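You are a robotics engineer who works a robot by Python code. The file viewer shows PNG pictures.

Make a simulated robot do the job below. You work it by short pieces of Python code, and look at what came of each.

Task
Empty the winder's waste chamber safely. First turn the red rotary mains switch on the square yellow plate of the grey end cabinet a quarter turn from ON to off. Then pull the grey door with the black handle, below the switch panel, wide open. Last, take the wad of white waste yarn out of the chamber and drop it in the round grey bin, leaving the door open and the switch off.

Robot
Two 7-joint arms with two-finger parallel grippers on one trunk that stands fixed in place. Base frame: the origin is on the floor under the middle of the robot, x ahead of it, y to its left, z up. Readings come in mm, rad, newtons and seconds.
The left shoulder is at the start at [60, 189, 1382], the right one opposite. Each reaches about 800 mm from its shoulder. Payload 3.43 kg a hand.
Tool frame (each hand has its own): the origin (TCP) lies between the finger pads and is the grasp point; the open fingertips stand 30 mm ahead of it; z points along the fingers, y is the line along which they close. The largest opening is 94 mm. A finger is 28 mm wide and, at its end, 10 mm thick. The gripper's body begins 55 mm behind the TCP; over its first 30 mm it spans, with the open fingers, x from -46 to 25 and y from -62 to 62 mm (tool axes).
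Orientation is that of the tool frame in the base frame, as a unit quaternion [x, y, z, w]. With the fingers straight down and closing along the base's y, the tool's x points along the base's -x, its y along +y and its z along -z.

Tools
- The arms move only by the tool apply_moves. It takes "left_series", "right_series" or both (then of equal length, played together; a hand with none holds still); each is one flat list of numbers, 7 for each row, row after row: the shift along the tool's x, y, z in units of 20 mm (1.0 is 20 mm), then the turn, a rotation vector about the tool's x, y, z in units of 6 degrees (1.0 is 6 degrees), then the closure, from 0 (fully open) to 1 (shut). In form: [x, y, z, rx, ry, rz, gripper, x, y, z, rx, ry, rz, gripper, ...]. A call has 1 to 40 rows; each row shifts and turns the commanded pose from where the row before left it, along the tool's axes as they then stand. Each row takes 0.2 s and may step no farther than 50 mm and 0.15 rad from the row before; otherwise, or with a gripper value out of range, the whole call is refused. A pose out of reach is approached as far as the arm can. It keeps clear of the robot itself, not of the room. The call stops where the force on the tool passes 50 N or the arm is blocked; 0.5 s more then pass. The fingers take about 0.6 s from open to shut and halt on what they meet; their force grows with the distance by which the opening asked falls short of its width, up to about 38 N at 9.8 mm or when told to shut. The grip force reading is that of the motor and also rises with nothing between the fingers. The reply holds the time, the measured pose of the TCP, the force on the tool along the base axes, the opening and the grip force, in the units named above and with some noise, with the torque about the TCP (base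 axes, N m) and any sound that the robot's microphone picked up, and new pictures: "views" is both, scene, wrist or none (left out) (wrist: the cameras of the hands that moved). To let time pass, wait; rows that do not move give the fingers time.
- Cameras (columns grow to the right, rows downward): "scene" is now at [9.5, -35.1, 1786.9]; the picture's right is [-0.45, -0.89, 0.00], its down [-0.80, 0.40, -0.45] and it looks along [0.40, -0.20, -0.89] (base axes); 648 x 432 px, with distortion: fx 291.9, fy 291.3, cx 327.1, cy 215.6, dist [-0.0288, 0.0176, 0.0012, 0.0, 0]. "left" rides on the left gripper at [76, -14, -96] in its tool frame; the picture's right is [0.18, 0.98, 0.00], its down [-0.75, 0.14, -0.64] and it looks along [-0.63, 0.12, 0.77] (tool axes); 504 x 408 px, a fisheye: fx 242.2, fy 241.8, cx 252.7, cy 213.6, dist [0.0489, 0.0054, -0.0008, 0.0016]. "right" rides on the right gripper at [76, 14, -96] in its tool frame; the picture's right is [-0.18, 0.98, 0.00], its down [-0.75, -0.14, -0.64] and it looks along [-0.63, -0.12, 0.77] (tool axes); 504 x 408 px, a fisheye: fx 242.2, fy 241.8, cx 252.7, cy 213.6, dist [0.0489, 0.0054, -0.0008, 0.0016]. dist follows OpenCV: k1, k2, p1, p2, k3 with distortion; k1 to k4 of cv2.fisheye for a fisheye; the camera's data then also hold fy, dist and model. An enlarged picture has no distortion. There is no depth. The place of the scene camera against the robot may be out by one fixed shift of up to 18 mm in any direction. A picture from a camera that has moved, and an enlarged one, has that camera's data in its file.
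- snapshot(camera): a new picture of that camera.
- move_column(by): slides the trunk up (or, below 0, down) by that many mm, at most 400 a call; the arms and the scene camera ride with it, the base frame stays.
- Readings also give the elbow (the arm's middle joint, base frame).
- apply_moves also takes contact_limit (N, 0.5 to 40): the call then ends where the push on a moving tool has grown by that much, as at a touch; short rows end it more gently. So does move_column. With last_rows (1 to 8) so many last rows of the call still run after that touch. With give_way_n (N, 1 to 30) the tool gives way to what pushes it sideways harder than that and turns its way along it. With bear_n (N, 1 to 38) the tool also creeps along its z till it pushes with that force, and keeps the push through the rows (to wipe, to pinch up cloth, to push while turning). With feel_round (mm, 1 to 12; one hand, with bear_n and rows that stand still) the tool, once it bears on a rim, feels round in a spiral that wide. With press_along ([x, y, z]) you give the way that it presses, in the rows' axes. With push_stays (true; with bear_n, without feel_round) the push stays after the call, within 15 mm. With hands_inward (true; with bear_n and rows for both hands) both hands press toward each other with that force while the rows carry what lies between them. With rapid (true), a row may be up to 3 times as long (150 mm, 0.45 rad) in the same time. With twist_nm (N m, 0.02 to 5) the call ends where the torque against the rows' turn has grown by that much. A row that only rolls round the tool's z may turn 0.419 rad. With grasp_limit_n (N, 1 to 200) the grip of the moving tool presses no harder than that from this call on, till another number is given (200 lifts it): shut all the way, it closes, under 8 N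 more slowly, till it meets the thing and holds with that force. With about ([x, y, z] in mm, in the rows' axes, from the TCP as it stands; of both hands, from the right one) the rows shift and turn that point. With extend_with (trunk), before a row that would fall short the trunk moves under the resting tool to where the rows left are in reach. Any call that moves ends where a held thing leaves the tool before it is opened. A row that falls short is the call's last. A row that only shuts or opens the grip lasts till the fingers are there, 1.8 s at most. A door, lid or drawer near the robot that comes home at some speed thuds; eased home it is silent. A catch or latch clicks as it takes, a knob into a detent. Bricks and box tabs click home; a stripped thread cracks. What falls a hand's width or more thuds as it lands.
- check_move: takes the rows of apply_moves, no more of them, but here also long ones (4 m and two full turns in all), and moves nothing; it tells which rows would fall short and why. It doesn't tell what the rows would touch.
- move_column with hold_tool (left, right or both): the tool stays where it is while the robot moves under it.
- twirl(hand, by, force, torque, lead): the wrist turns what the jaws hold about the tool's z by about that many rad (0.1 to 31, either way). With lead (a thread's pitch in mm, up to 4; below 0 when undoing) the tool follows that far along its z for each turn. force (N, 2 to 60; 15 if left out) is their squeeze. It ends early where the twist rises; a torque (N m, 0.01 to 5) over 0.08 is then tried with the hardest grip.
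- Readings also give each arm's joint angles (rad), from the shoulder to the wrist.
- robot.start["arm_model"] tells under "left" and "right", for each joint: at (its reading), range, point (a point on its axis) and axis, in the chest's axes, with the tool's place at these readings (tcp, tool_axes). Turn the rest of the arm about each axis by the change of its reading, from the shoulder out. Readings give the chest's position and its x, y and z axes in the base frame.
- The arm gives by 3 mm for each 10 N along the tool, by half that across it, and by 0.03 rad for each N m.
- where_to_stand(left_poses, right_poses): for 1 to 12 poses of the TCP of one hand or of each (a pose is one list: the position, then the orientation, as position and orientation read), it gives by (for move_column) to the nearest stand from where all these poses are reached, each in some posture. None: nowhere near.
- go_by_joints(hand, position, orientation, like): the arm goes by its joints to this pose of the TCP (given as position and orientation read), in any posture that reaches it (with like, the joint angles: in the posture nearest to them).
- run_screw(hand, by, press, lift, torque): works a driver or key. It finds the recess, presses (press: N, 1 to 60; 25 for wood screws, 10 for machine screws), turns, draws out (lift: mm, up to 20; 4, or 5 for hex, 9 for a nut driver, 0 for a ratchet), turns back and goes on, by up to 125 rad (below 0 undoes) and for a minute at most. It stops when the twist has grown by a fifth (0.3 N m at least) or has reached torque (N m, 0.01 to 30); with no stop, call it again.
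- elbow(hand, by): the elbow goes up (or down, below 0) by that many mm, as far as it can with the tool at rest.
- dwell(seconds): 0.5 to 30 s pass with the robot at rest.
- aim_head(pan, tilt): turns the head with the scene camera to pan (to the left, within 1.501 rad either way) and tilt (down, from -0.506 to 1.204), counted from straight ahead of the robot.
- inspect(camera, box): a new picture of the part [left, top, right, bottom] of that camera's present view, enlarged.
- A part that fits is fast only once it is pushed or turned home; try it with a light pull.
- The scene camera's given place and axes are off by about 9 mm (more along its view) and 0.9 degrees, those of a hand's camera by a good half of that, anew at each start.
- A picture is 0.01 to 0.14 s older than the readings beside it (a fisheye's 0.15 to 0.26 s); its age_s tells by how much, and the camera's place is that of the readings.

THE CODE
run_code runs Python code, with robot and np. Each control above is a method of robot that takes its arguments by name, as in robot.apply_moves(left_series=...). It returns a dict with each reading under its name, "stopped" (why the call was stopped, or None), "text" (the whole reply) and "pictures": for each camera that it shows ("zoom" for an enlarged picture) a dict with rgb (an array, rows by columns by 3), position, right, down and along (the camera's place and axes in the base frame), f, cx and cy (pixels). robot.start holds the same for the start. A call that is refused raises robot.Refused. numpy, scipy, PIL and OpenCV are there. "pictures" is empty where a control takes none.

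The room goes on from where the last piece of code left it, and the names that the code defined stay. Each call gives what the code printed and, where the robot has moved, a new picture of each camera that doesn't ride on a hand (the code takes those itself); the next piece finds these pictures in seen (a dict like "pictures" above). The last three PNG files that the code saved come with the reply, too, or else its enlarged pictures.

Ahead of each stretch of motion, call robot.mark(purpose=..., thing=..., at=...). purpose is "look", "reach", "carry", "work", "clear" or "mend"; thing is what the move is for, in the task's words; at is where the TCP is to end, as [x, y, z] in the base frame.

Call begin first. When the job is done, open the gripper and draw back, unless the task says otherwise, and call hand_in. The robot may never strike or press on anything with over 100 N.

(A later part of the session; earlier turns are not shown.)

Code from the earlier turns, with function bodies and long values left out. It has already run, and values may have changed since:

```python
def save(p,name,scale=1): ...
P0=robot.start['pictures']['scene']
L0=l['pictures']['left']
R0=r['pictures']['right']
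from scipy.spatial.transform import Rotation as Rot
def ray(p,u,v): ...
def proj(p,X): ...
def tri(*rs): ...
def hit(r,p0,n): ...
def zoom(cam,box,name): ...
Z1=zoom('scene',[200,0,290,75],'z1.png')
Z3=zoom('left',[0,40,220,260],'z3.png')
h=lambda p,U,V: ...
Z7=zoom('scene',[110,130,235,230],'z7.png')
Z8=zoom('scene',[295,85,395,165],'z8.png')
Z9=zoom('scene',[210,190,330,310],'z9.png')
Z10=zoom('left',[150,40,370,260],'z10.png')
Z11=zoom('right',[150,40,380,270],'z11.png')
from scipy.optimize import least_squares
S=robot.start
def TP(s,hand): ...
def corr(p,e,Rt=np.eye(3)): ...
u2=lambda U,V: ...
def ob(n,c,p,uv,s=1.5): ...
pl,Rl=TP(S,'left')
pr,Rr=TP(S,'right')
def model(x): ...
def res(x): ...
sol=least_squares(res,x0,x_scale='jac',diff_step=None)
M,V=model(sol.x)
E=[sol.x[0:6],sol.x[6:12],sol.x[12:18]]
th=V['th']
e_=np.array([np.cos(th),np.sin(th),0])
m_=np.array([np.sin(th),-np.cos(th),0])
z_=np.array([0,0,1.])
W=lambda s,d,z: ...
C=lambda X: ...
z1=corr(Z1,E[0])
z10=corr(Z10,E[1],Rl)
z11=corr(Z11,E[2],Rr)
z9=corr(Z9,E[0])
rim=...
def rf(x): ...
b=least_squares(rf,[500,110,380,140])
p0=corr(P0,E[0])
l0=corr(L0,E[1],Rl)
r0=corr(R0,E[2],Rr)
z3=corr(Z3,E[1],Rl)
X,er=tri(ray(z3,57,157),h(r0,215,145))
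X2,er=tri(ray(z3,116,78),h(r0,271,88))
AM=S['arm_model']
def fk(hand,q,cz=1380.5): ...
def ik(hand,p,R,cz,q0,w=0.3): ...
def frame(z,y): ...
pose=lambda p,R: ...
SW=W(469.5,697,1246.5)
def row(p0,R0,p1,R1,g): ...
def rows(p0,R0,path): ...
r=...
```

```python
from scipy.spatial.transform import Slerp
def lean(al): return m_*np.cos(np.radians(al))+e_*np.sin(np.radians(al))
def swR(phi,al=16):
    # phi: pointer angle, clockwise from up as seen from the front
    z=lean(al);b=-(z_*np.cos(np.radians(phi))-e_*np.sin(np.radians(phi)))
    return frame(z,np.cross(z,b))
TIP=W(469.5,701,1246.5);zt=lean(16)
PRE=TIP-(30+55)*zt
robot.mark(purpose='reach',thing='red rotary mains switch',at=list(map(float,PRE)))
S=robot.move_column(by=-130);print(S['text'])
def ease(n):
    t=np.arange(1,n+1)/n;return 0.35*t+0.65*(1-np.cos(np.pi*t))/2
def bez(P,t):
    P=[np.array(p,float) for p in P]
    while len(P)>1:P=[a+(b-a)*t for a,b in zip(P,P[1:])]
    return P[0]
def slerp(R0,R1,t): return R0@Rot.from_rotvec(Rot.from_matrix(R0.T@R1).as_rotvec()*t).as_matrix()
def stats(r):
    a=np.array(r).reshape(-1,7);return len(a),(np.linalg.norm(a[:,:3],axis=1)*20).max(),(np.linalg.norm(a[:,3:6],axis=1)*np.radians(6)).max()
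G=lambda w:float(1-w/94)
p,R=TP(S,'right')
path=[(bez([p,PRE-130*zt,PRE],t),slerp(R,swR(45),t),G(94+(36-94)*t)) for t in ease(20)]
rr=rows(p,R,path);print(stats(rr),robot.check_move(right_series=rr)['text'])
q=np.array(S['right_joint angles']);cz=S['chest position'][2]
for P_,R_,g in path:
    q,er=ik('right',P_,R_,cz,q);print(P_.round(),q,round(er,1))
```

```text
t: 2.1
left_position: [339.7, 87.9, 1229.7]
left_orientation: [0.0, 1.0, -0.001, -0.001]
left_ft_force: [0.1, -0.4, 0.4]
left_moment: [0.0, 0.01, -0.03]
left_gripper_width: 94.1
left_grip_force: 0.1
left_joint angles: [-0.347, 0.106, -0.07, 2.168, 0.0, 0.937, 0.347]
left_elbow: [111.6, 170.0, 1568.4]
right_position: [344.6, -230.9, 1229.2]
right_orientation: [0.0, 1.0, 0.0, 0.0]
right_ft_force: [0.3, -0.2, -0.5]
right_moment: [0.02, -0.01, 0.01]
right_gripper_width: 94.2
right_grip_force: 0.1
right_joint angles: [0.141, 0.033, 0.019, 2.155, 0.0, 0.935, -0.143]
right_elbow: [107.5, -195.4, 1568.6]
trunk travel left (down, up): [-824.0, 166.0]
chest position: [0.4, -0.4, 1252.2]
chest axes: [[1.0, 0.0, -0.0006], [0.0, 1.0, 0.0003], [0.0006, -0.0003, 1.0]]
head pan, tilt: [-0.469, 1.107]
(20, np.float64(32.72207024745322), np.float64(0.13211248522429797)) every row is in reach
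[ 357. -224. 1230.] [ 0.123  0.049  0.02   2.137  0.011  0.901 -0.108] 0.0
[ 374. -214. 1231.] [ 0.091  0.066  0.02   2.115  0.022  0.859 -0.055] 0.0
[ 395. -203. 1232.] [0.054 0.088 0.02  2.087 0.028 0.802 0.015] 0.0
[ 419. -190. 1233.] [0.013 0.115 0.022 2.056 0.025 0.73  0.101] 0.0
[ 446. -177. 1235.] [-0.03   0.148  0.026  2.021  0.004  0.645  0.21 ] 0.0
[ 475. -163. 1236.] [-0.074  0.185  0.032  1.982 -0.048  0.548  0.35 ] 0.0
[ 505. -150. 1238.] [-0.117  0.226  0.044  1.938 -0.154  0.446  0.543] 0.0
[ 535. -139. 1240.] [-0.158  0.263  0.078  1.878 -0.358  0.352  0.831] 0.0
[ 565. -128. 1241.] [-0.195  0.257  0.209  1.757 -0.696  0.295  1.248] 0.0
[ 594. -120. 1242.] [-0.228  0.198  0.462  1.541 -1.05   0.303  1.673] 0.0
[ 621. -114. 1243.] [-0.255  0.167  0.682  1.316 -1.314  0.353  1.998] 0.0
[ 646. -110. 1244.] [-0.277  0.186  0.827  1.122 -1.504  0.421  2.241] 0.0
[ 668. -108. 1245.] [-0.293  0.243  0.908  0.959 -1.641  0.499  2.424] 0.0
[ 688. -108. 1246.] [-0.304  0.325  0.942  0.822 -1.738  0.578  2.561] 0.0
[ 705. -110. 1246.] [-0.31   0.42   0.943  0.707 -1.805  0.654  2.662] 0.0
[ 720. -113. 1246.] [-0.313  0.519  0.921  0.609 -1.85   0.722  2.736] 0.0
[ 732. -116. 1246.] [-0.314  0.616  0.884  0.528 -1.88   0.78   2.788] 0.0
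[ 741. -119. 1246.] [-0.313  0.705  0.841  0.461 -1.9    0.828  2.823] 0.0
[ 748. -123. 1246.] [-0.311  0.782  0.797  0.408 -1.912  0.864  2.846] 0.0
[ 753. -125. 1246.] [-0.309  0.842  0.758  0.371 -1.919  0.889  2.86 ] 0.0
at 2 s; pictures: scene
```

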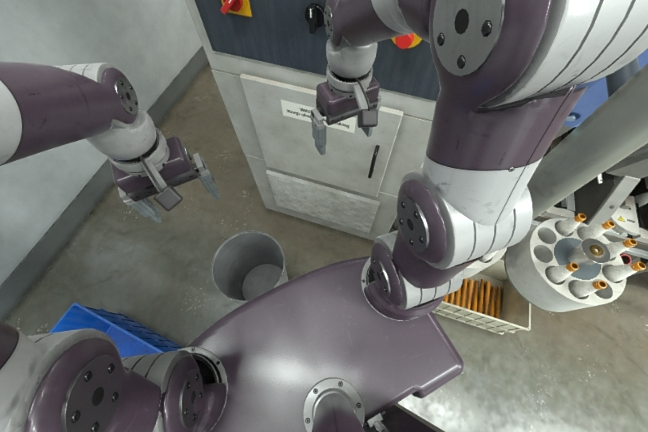

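```python
P1=seen['scene']
Z13=zoom('scene',[200,0,290,60],'z13.png')
robot.mark(purpose='look',thing='red rotary mains switch',at=S['right_position'])
S=robot.aim_head(pan=-0.25,tilt=0.8);P2=S['pictures']['scene']
camR=lambda p:np.stack([p['right'],p['down'],p['along']],1)
def cs(p):
    # scene correction: shift kept in base axes, rotation kept in camera axes
    Rt=camR(p)@camR(P0).T
    return corr(p,np.r_[E[0][:3],Rt@E[0][3:]])
u,v=proj(cs(P2),SW)[0];print(u,v)
Z14=zoom('scene',[int(u-50),int(v-75),int(u+60),int(v+30)],'z14.png')
save(P2,'p2.png',2)
```

```text
z13.png (436, 648, 3) {'position': array([   9.1,  -35. , 1657.2]), 'right': array([-0.452, -0.892,  0.   ]), 'down': array([-0.798,  0.405, -0.447]), 'along': array([ 0.399, -0.202, -0.895]), 'f': 2056.1, 'cx': 909.7, 'cy': 1544.8, 'age_s': 0.098}
311.3408384486927 123.68964994599607
z14.png (436, 648, 3) {'position': array([  40.2,  -25.7, 1684.7]), 'right': array([-0.247, -0.969, -0.   ]), 'down': array([-0.696,  0.177, -0.696]), 'along': array([ 0.675, -0.172, -0.718]), 'f': 1191.1, 'cx': 369.7, 'cy': 692.6, 'age_s': 0.106}
at 3 s; pictures: scene, z13.png, z14.png, p2.png
```

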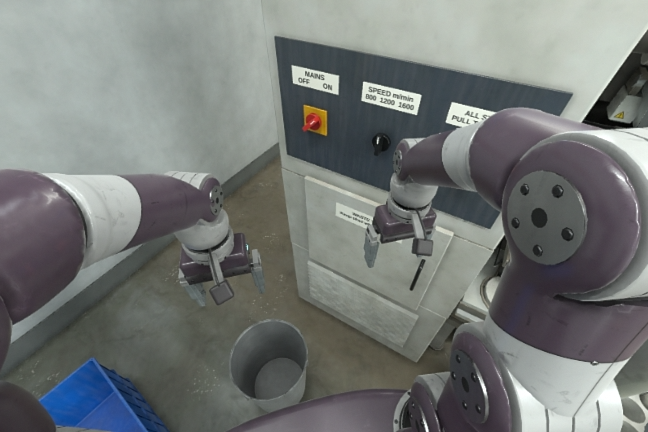

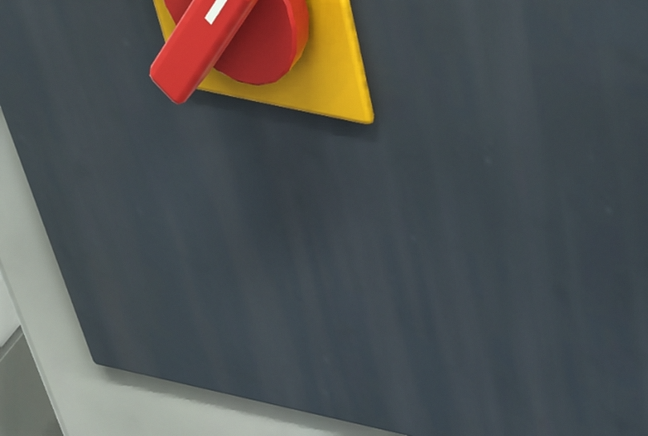

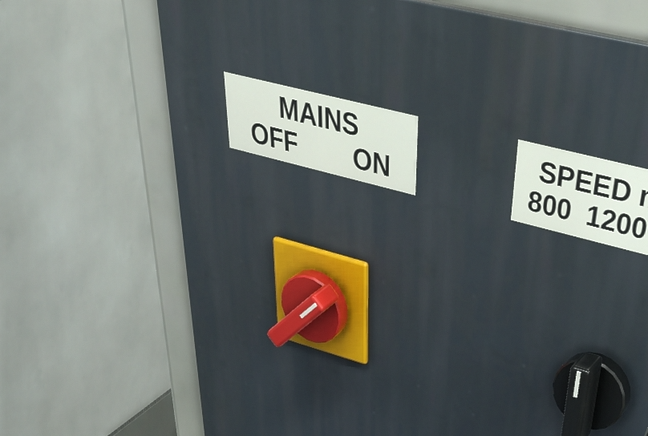

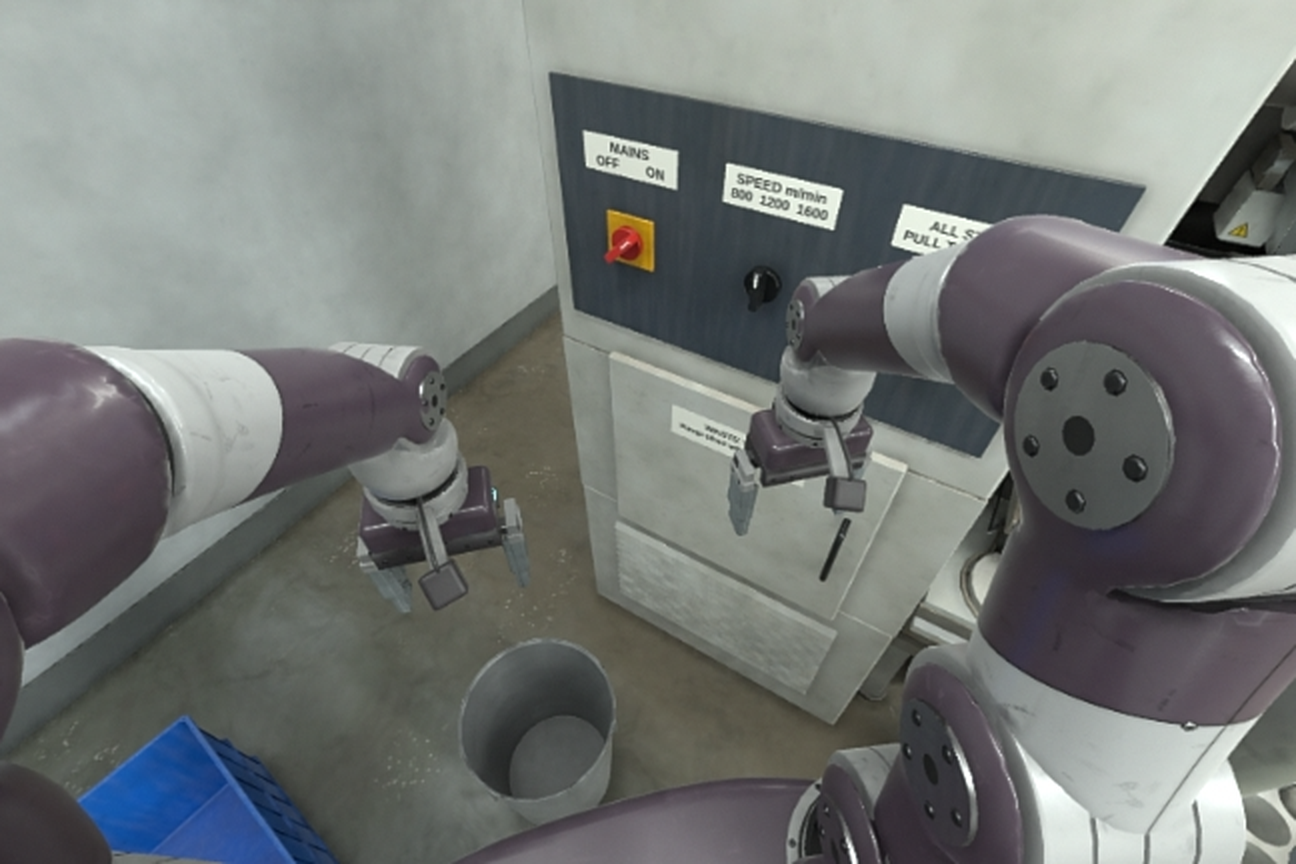

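```python
z14=cs(Z14)
print([C(hit(ray(z14,*uv),W(0,720.6,0),m_)) for uv in [(273,237),(368,262),(367,364)]])
robot.mark(purpose='reach',thing='red rotary mains switch',at=list(map(float,PRE)))
p,R=TP(S,'right')
path=[(bez([p,PRE-130*zt,PRE],t),slerp(R,swR(45),t),G(94+(36-94)*t)) for t in ease(20)]
S=robot.apply_moves(right_series=rows(p,R,path));print(S['text'])
p,R=TP(S,'right');print(p-PRE,Rot.from_matrix(R@swR(45).T).as_rotvec())
R1=robot.snapshot(camera='right')['pictures']['right'];save(R1,'r1.png',2)
r1=corr(R1,E[2],R);u,v=proj(r1,SW)[0];print(u,v)
Z15=zoom('right',[int(u-80),max(0,int(v-80)),int(u+80),int(v+80)],'z15.png')
Z16=zoom('scene',[260,90,350,170],'z16.png')
```

```text
[array([ 511.059,  720.6  , 1285.741]), array([ 430.218,  720.6  , 1287.111]), array([ 431.177,  720.6  , 1206.388])]
t: 8.5
left_position: [340.6, 89.0, 1228.5]
left_orientation: [0.0, 1.0, -0.001, -0.001]
left_ft_force: [-0.2, 0.2, 0.0]
left_moment: [-0.01, -0.03, 0.01]
left_gripper_width: 94.1
left_grip_force: 0.0
left_joint angles: [-0.349, 0.112, -0.091, 2.178, 0.0, 0.941, 0.349]
left_elbow: [113.4, 169.6, 1565.2]
right_position: [751.0, -124.0, 1248.0]
right_orientation: [0.422, 0.568, 0.088, 0.701]
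right_ft_force: [0.5, 0.0, 0.6]
right_moment: [-0.02, -0.01, -0.02]
right_gripper_width: 37.1
right_grip_force: 0.0
right_joint angles: [-0.312, 0.82, 0.764, 0.386, -1.915, 0.895, 2.857]
right_elbow: [322.3, -103.4, 1319.5]
right joints allow a turn about the tool's z of: [0.175, -6.109]
trunk travel left (down, up): [-824.0, 166.0]
chest position: [2.2, 0.2, 1249.3]
chest axes: [[1.0, 0.0, -0.0018], [0.0, 1.0, -0.0002], [0.0018, 0.0002, 1.0]]
head pan, tilt: [-0.25, 0.799]
[-1.875  1.23   1.5  ] [-0.001  0.002 -0.004]
248.0579333242778 143.33837848364124
z15.png (504, 504, 3) {'position': array([ 698.5,  -20.8, 1201.5]), 'right': array([0.285, 0.506, 0.814]), 'down': array([-0.866, -0.228,  0.446]), 'along': array([ 0.411, -0.832,  0.373]), 'f': 654.1, 'cx': 267.6, 'cy': 477.2, 'age_s': 0.246}
z16.png (436, 648, 3) {'position': array([  42. ,  -24.9, 1683. ]), 'right': array([-0.247, -0.969,  0.001]), 'down': array([-0.696,  0.177, -0.696]), 'along': array([ 0.674, -0.172, -0.718]), 'f': 1571.7, 'cx': 443.9, 'cy': 682.8, 'age_s': 0.095}
at 9 s; pictures: scene, r1.png, z15.png, z16.png
```

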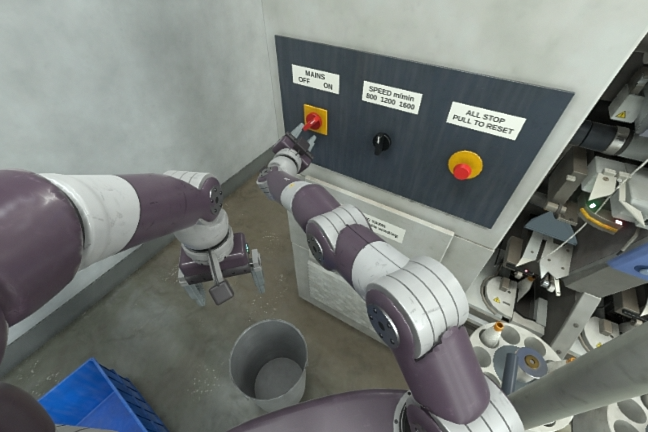

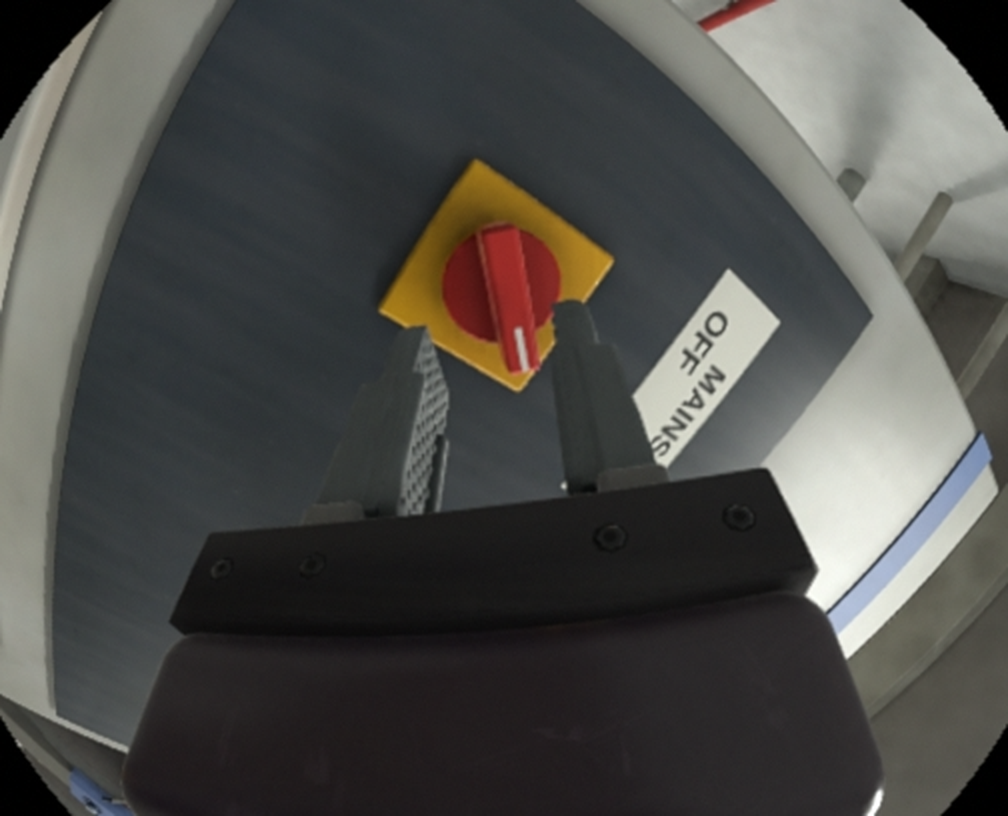

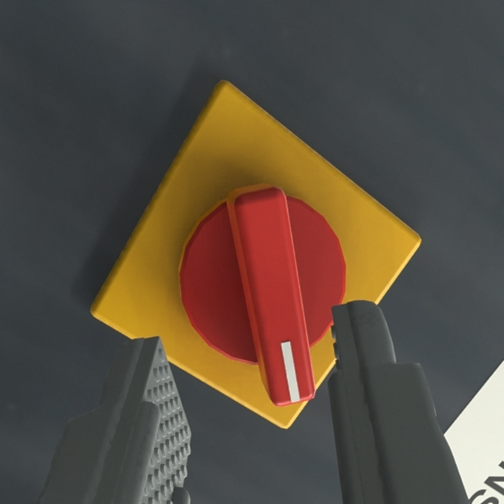

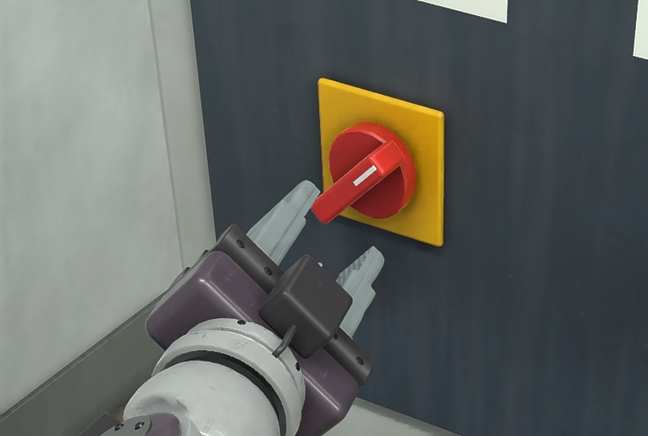

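```python
z15=corr(Z15,E[2],R);z16=cs(Z16)
for n,a,b in [('TL',(422,240),(318,79)),('TR',(287,430),(443,113)),('BR',(91,314),(442,247)),('mark0',(286,342),(355,183)),('mark1',(295,400),(376,168)),('end',(261,191),(317,215))]:
    X,er=tri(ray(z15,*a),ray(z16,*b));print(n,C(X),np.round(er,1))
print(np.mean([C(hit(ray(z15,*uv),W(0,720.6,0),m_)) for uv in [(224,79),(422,240),(91,314),(287,430)]],0))
print([C(hit(ray(z15,*uv),W(0,720.6,0),m_)) for uv in [(224,79),(422,240),(91,314),(287,430)]])
print([C(hit(ray(z15,*uv),W(0,685,0),m_)) for uv in [(236,195),(285,188),(274,407),(314,398)]])
for sg in(1,-1):
    X=p+R@[V['tw'],sg*18.55,30];print(proj(z15,X),proj(z16,p+R@[0,sg*23.5,30]))
print('tip',C(p+R@[0,0,30]))
```

```text
TL [ 508.25   715.566 1288.691] [1. 1.]
TR [ 429.995  717.665 1288.89 ] [1.6 1.6]
BR [ 430.14   716.997 1210.471] [2.1 2.1]
mark0 [ 461.148  678.245 1257.955] [1.3 1.3]
mark1 [ 448.142  679.053 1270.105] [1.6 1.6]
end [ 488.93   679.624 1230.513] [1.6 1.6]
[ 470.326  720.6   1251.755]
[array([ 510.405,  720.6  , 1212.381]), array([ 509.712,  720.6  , 1291.311]), array([ 430.724,  720.6  , 1212.186]), array([ 430.461,  720.6  , 1291.143])]
[array([ 485.985,  685.   , 1227.485]), array([ 494.553,  685.   , 1237.257]), array([ 443.077,  685.   , 1269.215]), array([ 451.799,  685.   , 1278.141])]
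[[323.383 306.127]] [[299.637 195.961]]
[[156.42  336.004]] [[364.035 260.516]]
tip [ 453.751  645.973 1247.953]
at 9 s; pictures: none, as the robot has not moved
```

```python
def show(S,hand):
    p,R=TP(S,hand)
    print('t',S['t'],'stop',S['stopped'],'| p',p,'C',C(p).round(1),'z',R[:,2],'| F',S[hand+'_ft_force'],'M',S[hand+'_moment'],'w',S[hand+'_gripper_width'],'gf',S[hand+'_grip_force'],'\n q',S[hand+'_joint angles'],'chest',S['chest position'],[(k,v) for k,v in S.items() if 'sound' in k or 'heard' in k])
Q=W(469,689,1250.5);GR=Q-20.6*zt
robot.mark(purpose='reach',thing='red rotary mains switch',at=list(map(float,GR)))
p,R=TP(S,'right')
path=[(p+(GR-p)*t,slerp(R,swR(45),t),G(36)) for t in np.arange(1,11)/10]
rr=rows(p,R,path);print(robot.check_move(right_series=rr)['text'])
S=robot.apply_moves(right_series=rr,contact_limit=8);show(S,'right')
p,R=TP(S,'right');print('err',R.T@(p-GR))
R2=robot.snapshot(camera='right')['pictures']['right'];save(R2,'r2.png',2)
Z17=zoom('right',[170,90,350,270],'z17.png')
Z18=zoom('scene',[280,95,345,155],'z18.png')
```

```text
every row is in reach
t 11.1 stop None | p [ 800.4 -148.1 1249.5] C [ 463.7  669.  1249.5] z [ 0.874 -0.485  0.002] | F [-1.8, -0.3, -2.3] M [0.06, 0.04, -0.08] w 37.4 gf 1.5 
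 q [-0.246, 1.171, 0.375, 0.267, -1.826, 0.785, 2.69] chest [0.5, 0.3, 1250.0] []
err [ 0.999 -0.404 -0.085]
z17.png (504, 504, 3) {'position': array([ 746.4,  -46.1, 1203.9]), 'right': array([0.28 , 0.509, 0.814]), 'down': array([-0.866, -0.233,  0.444]), 'along': array([ 0.415, -0.828,  0.376]), 'f': 600.1, 'cx': 229.6, 'cy': 351.7, 'age_s': 0.243}
z18.png (436, 648, 3) {'position': array([  40.9,  -24.8, 1683. ]), 'right': array([-0.247, -0.969,  0.001]), 'down': array([-0.696,  0.177, -0.696]), 'along': array([ 0.675, -0.172, -0.718]), 'f': 2094.9, 'cx': 429.1, 'cy': 873.0, 'age_s': 0.126}
at 11 s; pictures: scene, r2.png, z17.png, z18.png
```

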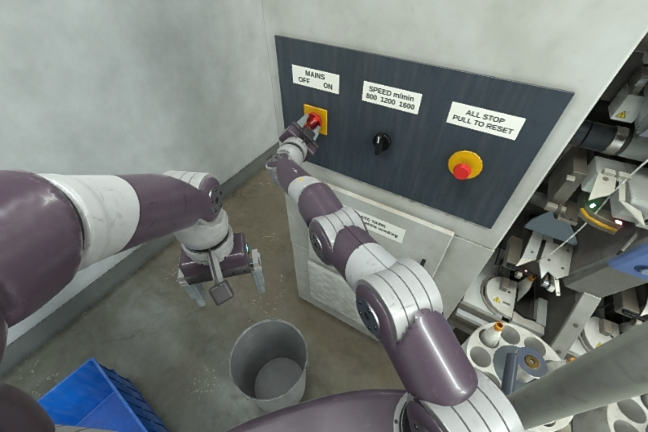

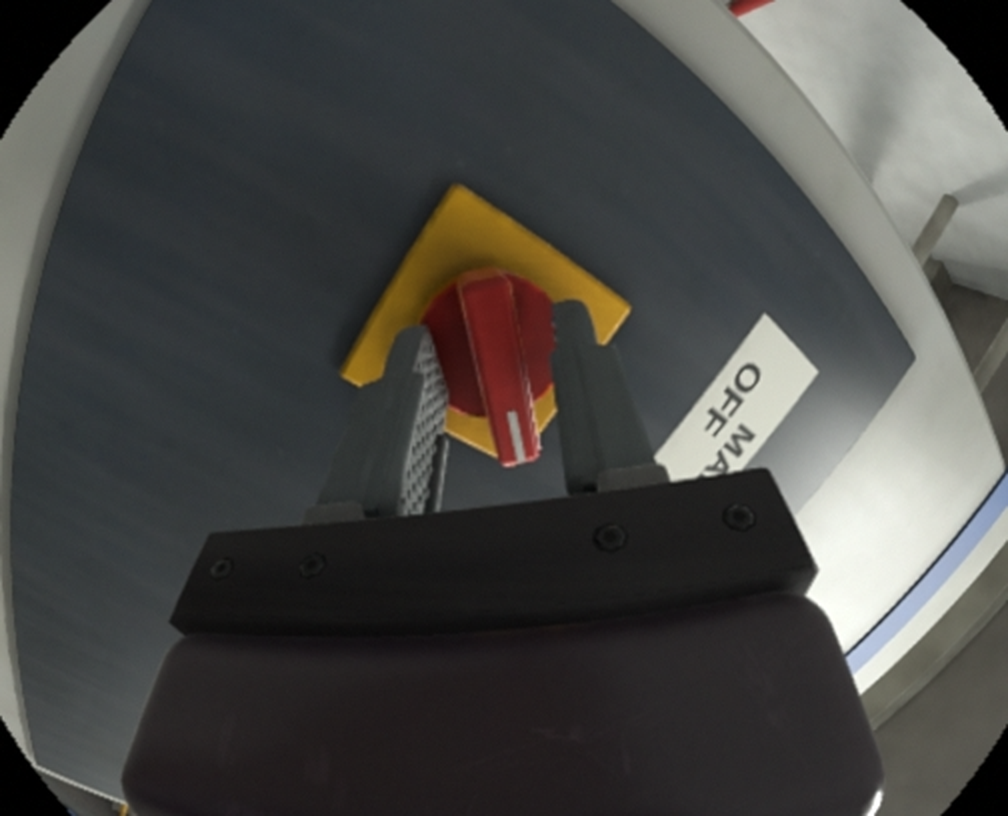

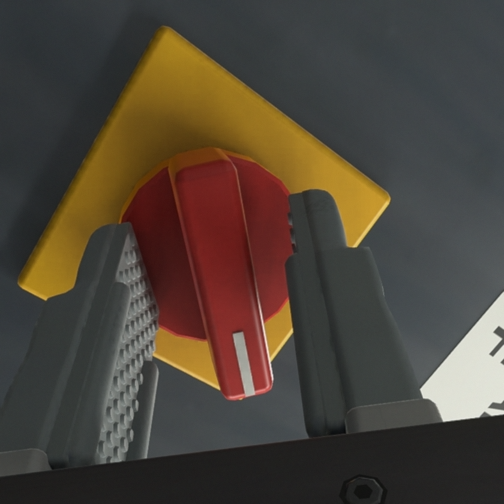

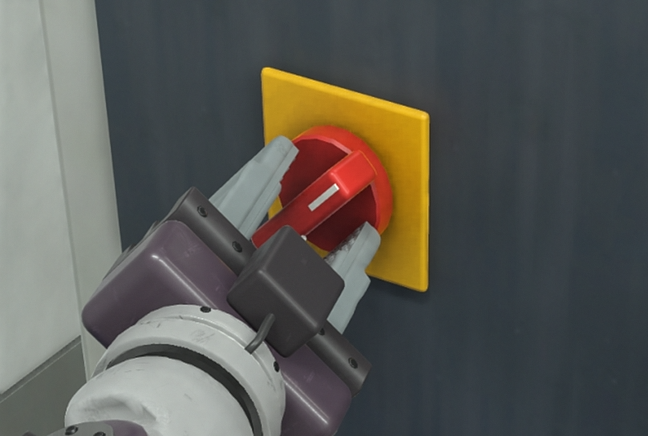

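```python
z7=cs(Z7);z8=cs(Z8);z18=cs(Z18)
print('cam in z7',proj(z7,L0['position']),'z8',proj(z8,R0['position']),'z18',proj(z18,R2['position']))
def toolray(r,p,R): return R.T@(r[0]-p),R.T@r[1]
print('box',tri(toolray(ray(z8,447,183),pr,Rr),toolray(ray(z18,286,288),p,R)))
o,d=toolray(ray(z18,286,288),p,R);print([ (o+d*(x-o[0])/d[0]).round() for x in(-30,-46,-76)])
robot.mark(purpose='work',thing='red rotary mains switch',at=list(map(float,GR)))
S=robot.apply_moves(right_series=[0,0,0,0,0,0,G(20),0,0,0,0,0,0,G(8)]);show(S,'right')
```

```text
cam in z7 [[324.257 305.905]] z8 [[428.938 202.306]] z18 [[ 69.979 437.735]]
box (array([ 13.674, -25.316, -20.973]), [14.31024947456359, 14.310249474563587])
[array([-30.,  -2., -74.]), array([-46.,   2., -97.]), array([ -76.,   10., -141.])]
t 12.6 stop None | p [ 800.6 -149.  1250.8] C [ 463.2  669.8 1250.8] z [ 0.871 -0.491 -0.004] | F [-0.8, -0.6, 1.0] M [0.12, 0.22, -0.38] w 17.5 gf 34.3 
 q [-0.246, 1.171, 0.368, 0.274, -1.813, 0.789, 2.677] chest [2.3, 0.7, 1248.7] []
at 13 s; pictures: scene
```

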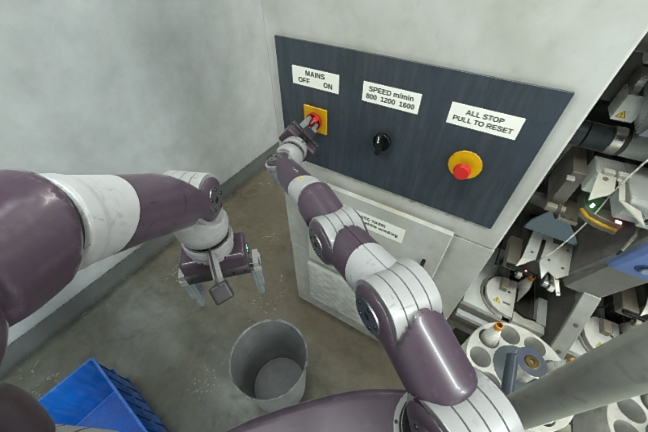

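```python
d=np.diff(np.r_[0,ease(12)])
rr=sum([[0,0,0,0,0,float(-15*x),G(8)] for x in d],[])
S=robot.apply_moves(right_series=rr,twist_nm=1.3);print(S['text']);show(S,'right')
p,R=TP(S,'right');print('roll left',np.degrees(Rot.from_matrix(R.T@swR(-45)).as_rotvec()))
Z19=zoom('right',[150,70,370,290],'z19.png')
Z20=zoom('scene',[280,95,345,155],'z20.png')
```

```text
t: 15.6
left_position: [338.2, 89.0, 1228.0]
left_orientation: [0.0, 1.0, -0.001, -0.001]
left_ft_force: [-0.4, 0.0, -0.6]
left_moment: [0.0, -0.03, 0.0]
left_gripper_width: 94.1
left_grip_force: 0.0
left_joint angles: [-0.349, 0.113, -0.091, 2.178, 0.0, 0.941, 0.349]
left_elbow: [114.2, 168.8, 1563.4]
right_position: [798.0, -147.7, 1250.0]
right_orientation: [-0.096, 0.7, -0.435, 0.559]
right_ft_force: [-2.9, 2.2, 0.1]
right_moment: [0.24, -0.21, -0.54]
right_gripper_width: 17.1
right_grip_force: 33.7
right_joint angles: [-0.251, 1.225, 0.108, 0.581, -1.906, 0.834, 1.248]
right_elbow: [364.2, -109.0, 1307.4]
right joints allow a turn about the tool's z of: [1.92, -4.189]
trunk travel left (down, up): [-824.0, 166.0]
chest position: [0.5, 0.6, 1249.6]
chest axes: [[1.0, 0.0, -0.0011], [0.0, 1.0, -0.0004], [0.0011, 0.0004, 1.0]]
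head pan, tilt: [-0.25, 0.799]
heard: click
t 15.6 stop None | p [ 798.  -147.7 1250. ] C [ 462.3  667.  1250. ] z [ 0.865 -0.501  0.002] | F [-2.9, 2.2, 0.1] M [0.24, -0.21, -0.54] w 17.1 gf 33.7 
 q [-0.251, 1.225, 0.108, 0.581, -1.906, 0.834, 1.248] chest [0.5, 0.6, 1249.6] [('heard', 'click')]
roll left [-0.719 -0.513  1.831]
z19.png (504, 504, 3) {'position': array([ 692.2, -137.7, 1185.9]), 'right': array([ 0.409,  0.709, -0.575]), 'down': array([-0.337,  0.703,  0.626]), 'along': array([ 0.848, -0.063,  0.526]), 'f': 465.4, 'cx': 232.7, 'cy': 336.8, 'age_s': 0.222}
z20.png (436, 648, 3) {'position': array([  40.8,  -24.5, 1683. ]), 'right': array([-0.247, -0.969,  0.001]), 'down': array([-0.696,  0.177, -0.696]), 'along': array([ 0.675, -0.172, -0.718]), 'f': 2094.9, 'cx': 429.1, 'cy': 873.0, 'age_s': 0.105}
at 16 s; pictures: scene, z19.png, z20.png
```

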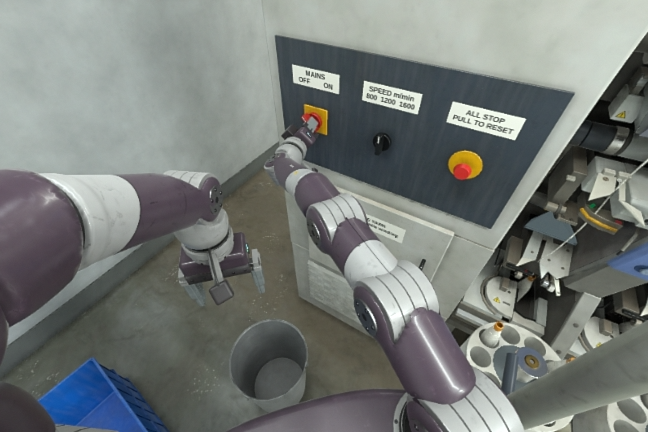

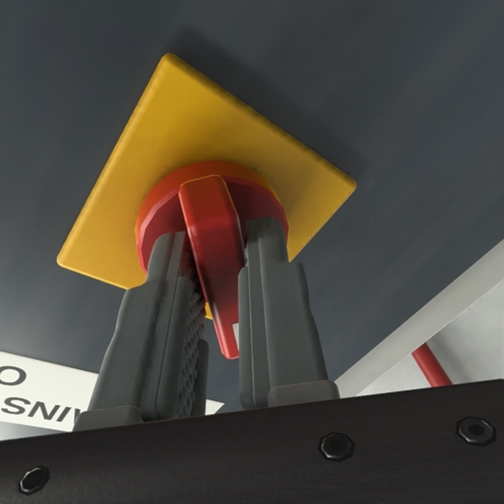

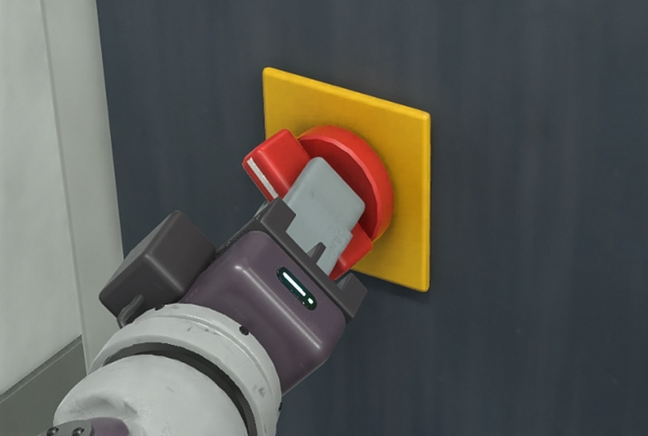

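```python
z20=cs(Z20);a,b=[C(hit(ray(z20,*uv),W(0,680,0),m_)) for uv in [(275,197),(250,162)]];print('pointer deg (left +)',np.degrees(np.arctan2(b[0]-a[0],b[2]-a[2])))
def dirv(az,pit): 
    az,pit=np.radians([az,pit]);return np.array([np.cos(az)*np.cos(pit),np.sin(az)*np.cos(pit),-np.sin(pit)])
def ori(az,pit,roll=0):
    z=dirv(az,pit);return frame(z,np.cross(z_,z))@Rot.from_rotvec([0,0,np.radians(roll)]).as_matrix()
PARK=np.array([545,-190,1195.]);RP=ori(-5,20,-45)
p,R=TP(S,'right')
path=[(p,R,G(45))]+[(bez([p,p-110*zt,PARK+[50,20,10],PARK],t),slerp(R,RP,max(0,(t-.12)/.88)),G(45+30*t)) for t in ease(14)]
rr=rows(p,R,path);ck=robot.check_move(right_series=rr)['text'];print(stats(rr),ck)
q=np.array(S['right_joint angles'])
for P_,R_,g in path: q,er=ik('right',P_,R_,1250,q)
print(q,er)
for cz in(1150,1050,950,850): q,er=ik('right',PARK,RP,cz,q);print(cz,q,er)
```

```text
pointer deg (left +) 43.25661137667274
(15, np.float64(28.75683118278857), np.float64(0.061723859733777975)) right hand would fall short: row 15 (row 15: joint 2, 5 at its end (1 is at the shoulder); short by 7.0 mm and 0.035 rad; another posture of the arm reaches the last pose; with extend_with the robot looks for a place from which the rows are in reach)
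[-0.066 -0.314  1.303  1.504 -2.862  0.584  2.175] 3.332325059355416
1150 [-0.053 -0.314  0.887  1.714 -2.784  0.385  2.071] 0.0004337452353325709
1050 [-0.053 -0.166  0.347  1.862 -2.302  0.177  1.573] 0.0032881853433032416
950 [-0.054 -0.027 -0.035  1.779 -0.573  0.245 -0.178] 0.008435677723437094
850 [-0.053  0.095 -0.17   1.416 -0.237  0.596 -0.54 ] 0.0009154367582813604
at 16 s; pictures: scene
```

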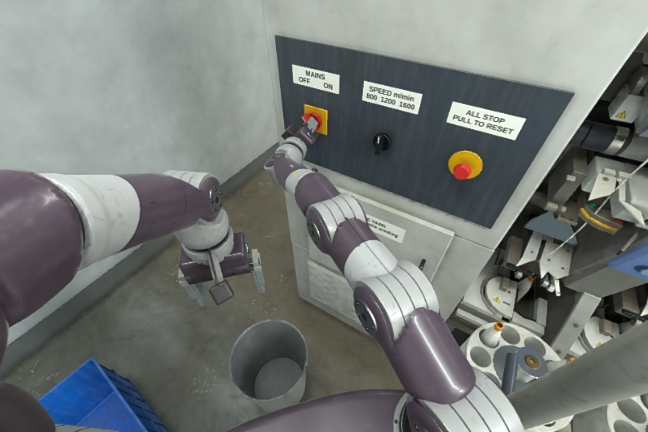

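```python
PARK=np.array([535,-225,1165.]);RP=ori(-25,35,-45)
path=[(p,R,G(45))]+[(bez([p,p-120*zt,PARK+[60,50,40],PARK],t),slerp(R,RP,max(0,(t-.12)/.88)),G(45+30*t)) for t in ease(14)]
rr=rows(p,R,path);ck=robot.check_move(right_series=rr)['text'];print(stats(rr),ck)
q=np.array(S['right_joint angles'])
for P_,R_,g in path: q,er=ik('right',P_,R_,1250,q)
print(q,er)
for cz in(1150,1050,950,850): q,er=ik('right',PARK,RP,cz,q);print(cz,q,er)
if ck.startswith('every'):
    robot.mark(purpose='clear',thing='red rotary mains switch',at=list(map(float,PARK)))
    S=robot.apply_moves(right_series=rr);show(S,'right')
    Z21=zoom('scene',[270,55,360,145],'z21.png')
    L1=robot.snapshot(camera='left')['pictures']['left'];save(L1,'l1.png',2);SL1=S
    R3=robot.snapshot(camera='right')['pictures']['right'];save(R3,'r3.png',2)
```

```text
(15, np.float64(30.61630687582084), np.float64(0.06846784734354754)) every row is in reach
[-0.108  0.08   0.728  1.776 -2.171  0.539  1.793] 3.7742789058506325e-05
1150 [-0.108  0.038  0.379  1.9   -1.696  0.441  1.258] 0.0013788322743275084
1050 [-0.108  0.033  0.117  1.842 -1.058  0.508  0.547] 0.0015629224577695024
950 [-0.108  0.075 -0.04   1.604 -0.679  0.74   0.086] 0.000776884519795327
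850 [-0.091  0.2   -0.215  1.328 -0.513  0.96  -0.169] 15.841274617176454
t 19.3 stop None | p [ 538.6 -231.6 1165.7] C [ 219.1  543.8 1165.7] z [ 0.746 -0.336 -0.575] | F [0.2, -0.1, 0.6] M [-0.01, 0.02, 0.0] w 75.5 gf 0.0 
 q [-0.082, 0.072, 0.74, 1.761, -2.211, 0.515, 1.794] chest [1.6, 0.1, 1252.0] []
z21.png (436, 648, 3) {'position': array([  40.8,  -25.6, 1684.2]), 'right': array([-0.247, -0.969,  0.   ]), 'down': array([-0.696,  0.177, -0.696]), 'along': array([ 0.675, -0.172, -0.718]), 'f': 1390.3, 'cx': 382.0, 'cy': 774.1, 'age_s': 0.102}
at 19 s; pictures: scene, z21.png, l1.png, r3.png
```

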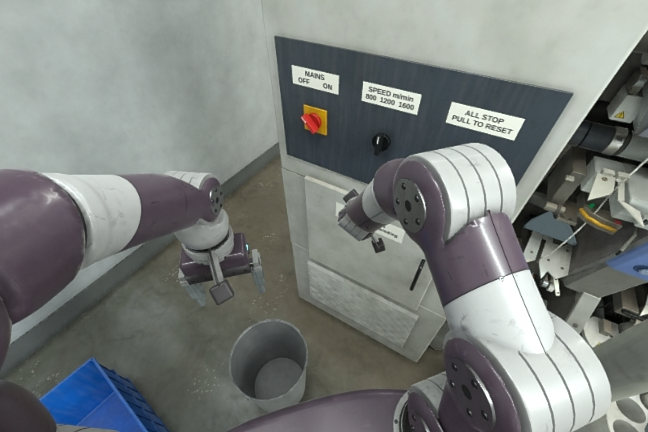

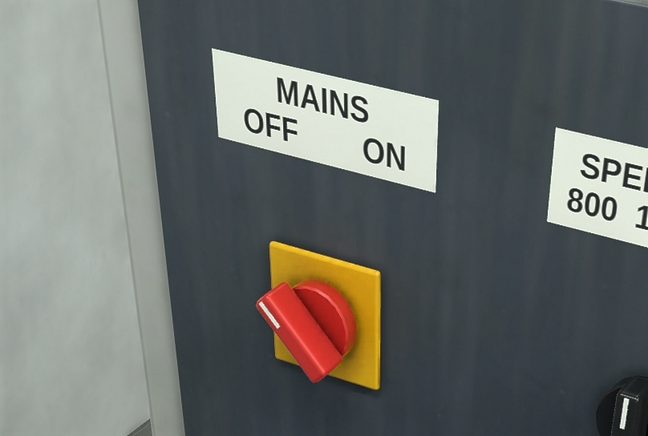

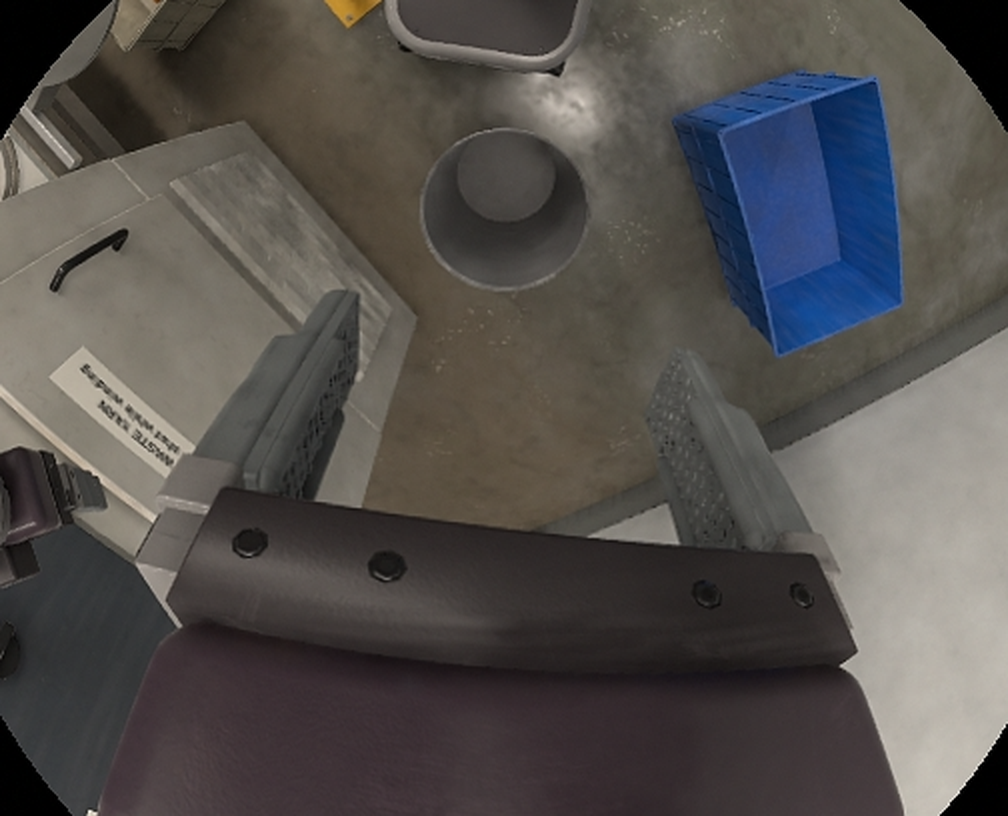

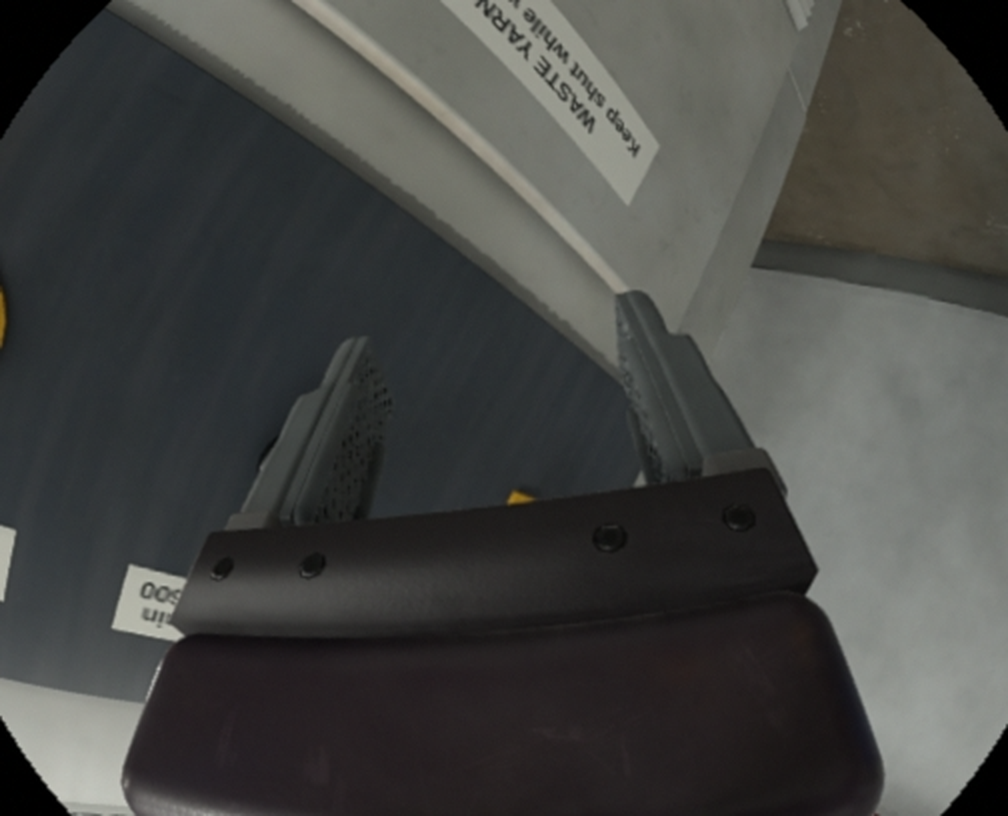

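```python
Z22=zoom('left',[5,95,85,165],'z22.png');z22=corr(Z22,E[1],TP(S,'left')[1])
Z23=zoom('scene',[385,235,450,315],'z23.png');z23=cs(Z23)
Z24=zoom('scene',[285,160,345,220],'z24.png');z24=cs(Z24)
Rz=lambda a:Rot.from_rotvec([0,0,np.radians(a)]).as_matrix()
HG=W(513,714,0);H0=W(31.7,669,795)
hp=lambda f:HG+Rz(-f)@(H0-HG)
q=np.array(S['left_joint angles']);p,R=TP(S,'left');p=p-[0,0,360]
R_h=ori(-50,10);zh=R_h[:,2];PH=H0-70*zh
for t in ease(22):
    P_=bez([p,p+[110,-60,0],PH-170*zh,PH],t);q,er=ik('left',P_,slerp(R,R_h,t),890,q);print(P_.round(),q.round(2),round(er,1),fk('left',q,890)[2][5].round())
for f in range(0,111,10):
    q,er=ik('left',hp(f),ori(-50-20*min(1,f/80),10),890,q);print(f,hp(f).round(),q.round(2),round(er,1),fk('left',q,890)[2][[3,5]].round().tolist())
```

```text
z22.png (504, 504, 3) {'position': array([ 263.4,   73.2, 1325.9]), 'right': array([-0.185,  0.983,  0.   ]), 'down': array([0.756, 0.142, 0.639]), 'along': array([ 0.628,  0.118, -0.769]), 'f': 616.6, 'cx': 1005.6, 'cy': 565.8, 'age_s': 0.188}
z23.png (436, 648, 3) {'position': array([  40.8,  -25.6, 1684.2]), 'right': array([-0.247, -0.969,  0.   ]), 'down': array([-0.696,  0.177, -0.696]), 'along': array([ 0.675, -0.172, -0.718]), 'f': 1578.1, 'cx': -166.8, 'cy': -105.1, 'age_s': 0.102}
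z24.png (436, 648, 3) {'position': array([  40.8,  -25.6, 1684.2]), 'right': array([-0.247, -0.969,  0.   ]), 'down': array([-0.696,  0.177, -0.696]), 'along': array([ 0.675, -0.172, -0.718]), 'f': 2111.9, 'cx': 411.6, 'cy': 404.2, 'age_s': 0.102}
[346.  85. 869.] [-0.35  0.12 -0.08  2.17  0.01  0.91  0.33] 0.0 [ 341.   88. 1073.]
[353.  79. 868.] [-0.35  0.12 -0.08  2.16  0.01  0.87  0.31] 0.0 [ 342.   85. 1073.]
[362.  71. 868.] [-0.37  0.13 -0.08  2.16  0.02  0.83  0.3 ] 0.0 [ 342.   81. 1072.]
[370.  59. 867.] [-0.39  0.13 -0.07  2.16  0.02  0.76  0.29] 0.0 [ 340.   75. 1070.]
[377.  43. 866.] [-0.42  0.14 -0.07  2.16  0.03  0.69  0.28] 0.0 [ 337.   66. 1066.]
[384.  24. 865.] [-0.46  0.14 -0.06  2.16  0.03  0.6   0.29] 0.0 [ 332.   54. 1061.]
[389.  -0. 863.] [-0.52  0.15 -0.05  2.17  0.02  0.5   0.32] 0.0 [ 325.   38. 1054.]
[393. -28. 860.] [-0.58  0.17 -0.03  2.17 -0.03  0.38  0.38] 0.0 [ 316.   20. 1044.]
[395. -59. 857.] [-0.66  0.19 -0.01  2.16 -0.15  0.27  0.52] 0.0 [ 307.   -2. 1033.]
[395. -94. 853.] [-0.74  0.16  0.13  2.07 -0.48  0.17  0.86] 0.0 [ 296.  -26. 1019.]
[ 396. -130.  849.] [-0.81 -0.03  0.6   1.76 -0.84  0.16  1.22] 0.0 [ 287.  -51. 1004.]
[ 396. -167.  844.] [-0.88 -0.15  0.96  1.46 -1.06  0.19  1.44] 0.0 [279. -78. 987.]
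[ 396. -204.  840.] [-0.94 -0.2   1.21  1.18 -1.23  0.22  1.59] 0.0 [ 273. -104.  969.]
[ 398. -239.  835.] [-0.99 -0.17  1.39  0.92 -1.37  0.24  1.69] 0.0 [ 270. -129.  951.]
[ 402. -272.  830.] [-1.02 -0.08  1.51  0.67 -1.49  0.25  1.78] 0.0 [ 270. -153.  933.]
[ 406. -301.  826.] [-1.04  0.04  1.57  0.44 -1.6   0.26  1.85] 0.0 [ 273. -174.  915.]
[ 413. -327.  821.] [-1.05  0.2   1.58  0.23 -1.7   0.25  1.9 ] 0.0 [ 278. -193.  898.]
[ 420. -349.  817.] [-1.06  0.36  1.55  0.05 -1.79  0.24  1.95] 0.0 [ 286. -209.  883.]
[ 428. -367.  814.] [-1.05  0.48  1.45  0.03 -2.05  0.24  2.17] 0.0 [ 295. -222.  870.]
[ 436. -381.  811.] [-1.05  0.59  1.35  0.03 -2.27  0.25  2.36] 0.0 [ 304. -232.  859.]
[ 444. -392.  809.] [-1.04  0.68  1.27  0.03 -2.42  0.27  2.49] 0.0 [ 313. -240.  850.]
[ 450. -400.  807.] [-1.03  0.74  1.2   0.03 -2.53  0.28  2.58] 0.0 [ 320. -245.  843.]
0 [ 494. -452.  795.] [-1.01  1.28  0.4   0.22 -2.39  0.2   2.43] 0.0 [[223.0, -71.0, 884.0], [364.0, -298.0, 831.0]]
10 [ 446. -383.  795.] [-1.    0.66  1.29  0.09 -2.86  0.31  2.89] 0.0 [[185.0, -7.0, 924.0], [323.0, -223.0, 831.0]]
20 [ 411. -306.  795.] [-1.01  0.19  1.66  0.37 -2.86  0.46  2.9 ] 24.9 [[152.0, 42.0, 970.0], [278.0, -159.0, 836.0]]
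30 [ 390. -225.  795.] [-1.02 -0.18  1.66  0.97 -2.86  0.68  2.93] 57.1 [[130.0, 76.0, 1027.0], [236.0, -94.0, 843.0]]
40 [ 384. -141.  795.] [-1.   -0.31  1.54  1.45 -2.86  0.91  2.96] 94.9 [[121.0, 94.0, 1063.0], [204.0, -35.0, 838.0]]
50 [392. -57. 795.] [-0.94 -0.31  1.28  1.84 -2.86  0.96  2.96] 142.4 [[120.0, 107.0, 1104.0], [193.0, 7.0, 861.0]]
60 [414.  24. 795.] [-0.85 -0.31  1.09  2.08 -2.86  0.96  2.92] 197.4 [[118.0, 123.0, 1130.0], [190.0, 41.0, 880.0]]
70 [451. 100. 795.] [-0.73 -0.31  1.05  2.13 -2.86  0.96  2.88] 256.1 [[122.0, 133.0, 1136.0], [201.0, 62.0, 884.0]]
80 [500. 169. 795.] [-0.58 -0.31  1.16  1.97 -2.86  0.92  2.81] 315.2 [[138.0, 138.0, 1121.0], [238.0, 73.0, 875.0]]
90 [560. 228. 795.] [ 0.49  0.71  0.79  0.81 -1.79 -1.55  0.82] 0.0 [[294.0, 313.0, 988.0], [491.0, 418.0, 831.0]]
100 [629. 276. 795.] [ 0.51  1.25  0.29  0.45 -1.8  -1.64  1.13] 0.0 [[332.0, 339.0, 910.0], [560.0, 465.0, 831.0]]
110 [706. 311. 795.] [ 0.5   1.66 -0.21  0.34 -1.76 -1.58  1.33] 52.9 [[342.0, 342.0, 861.0], [580.0, 471.0, 837.0]]
at 19 s; pictures: z22.png, z23.png, z24.png
```

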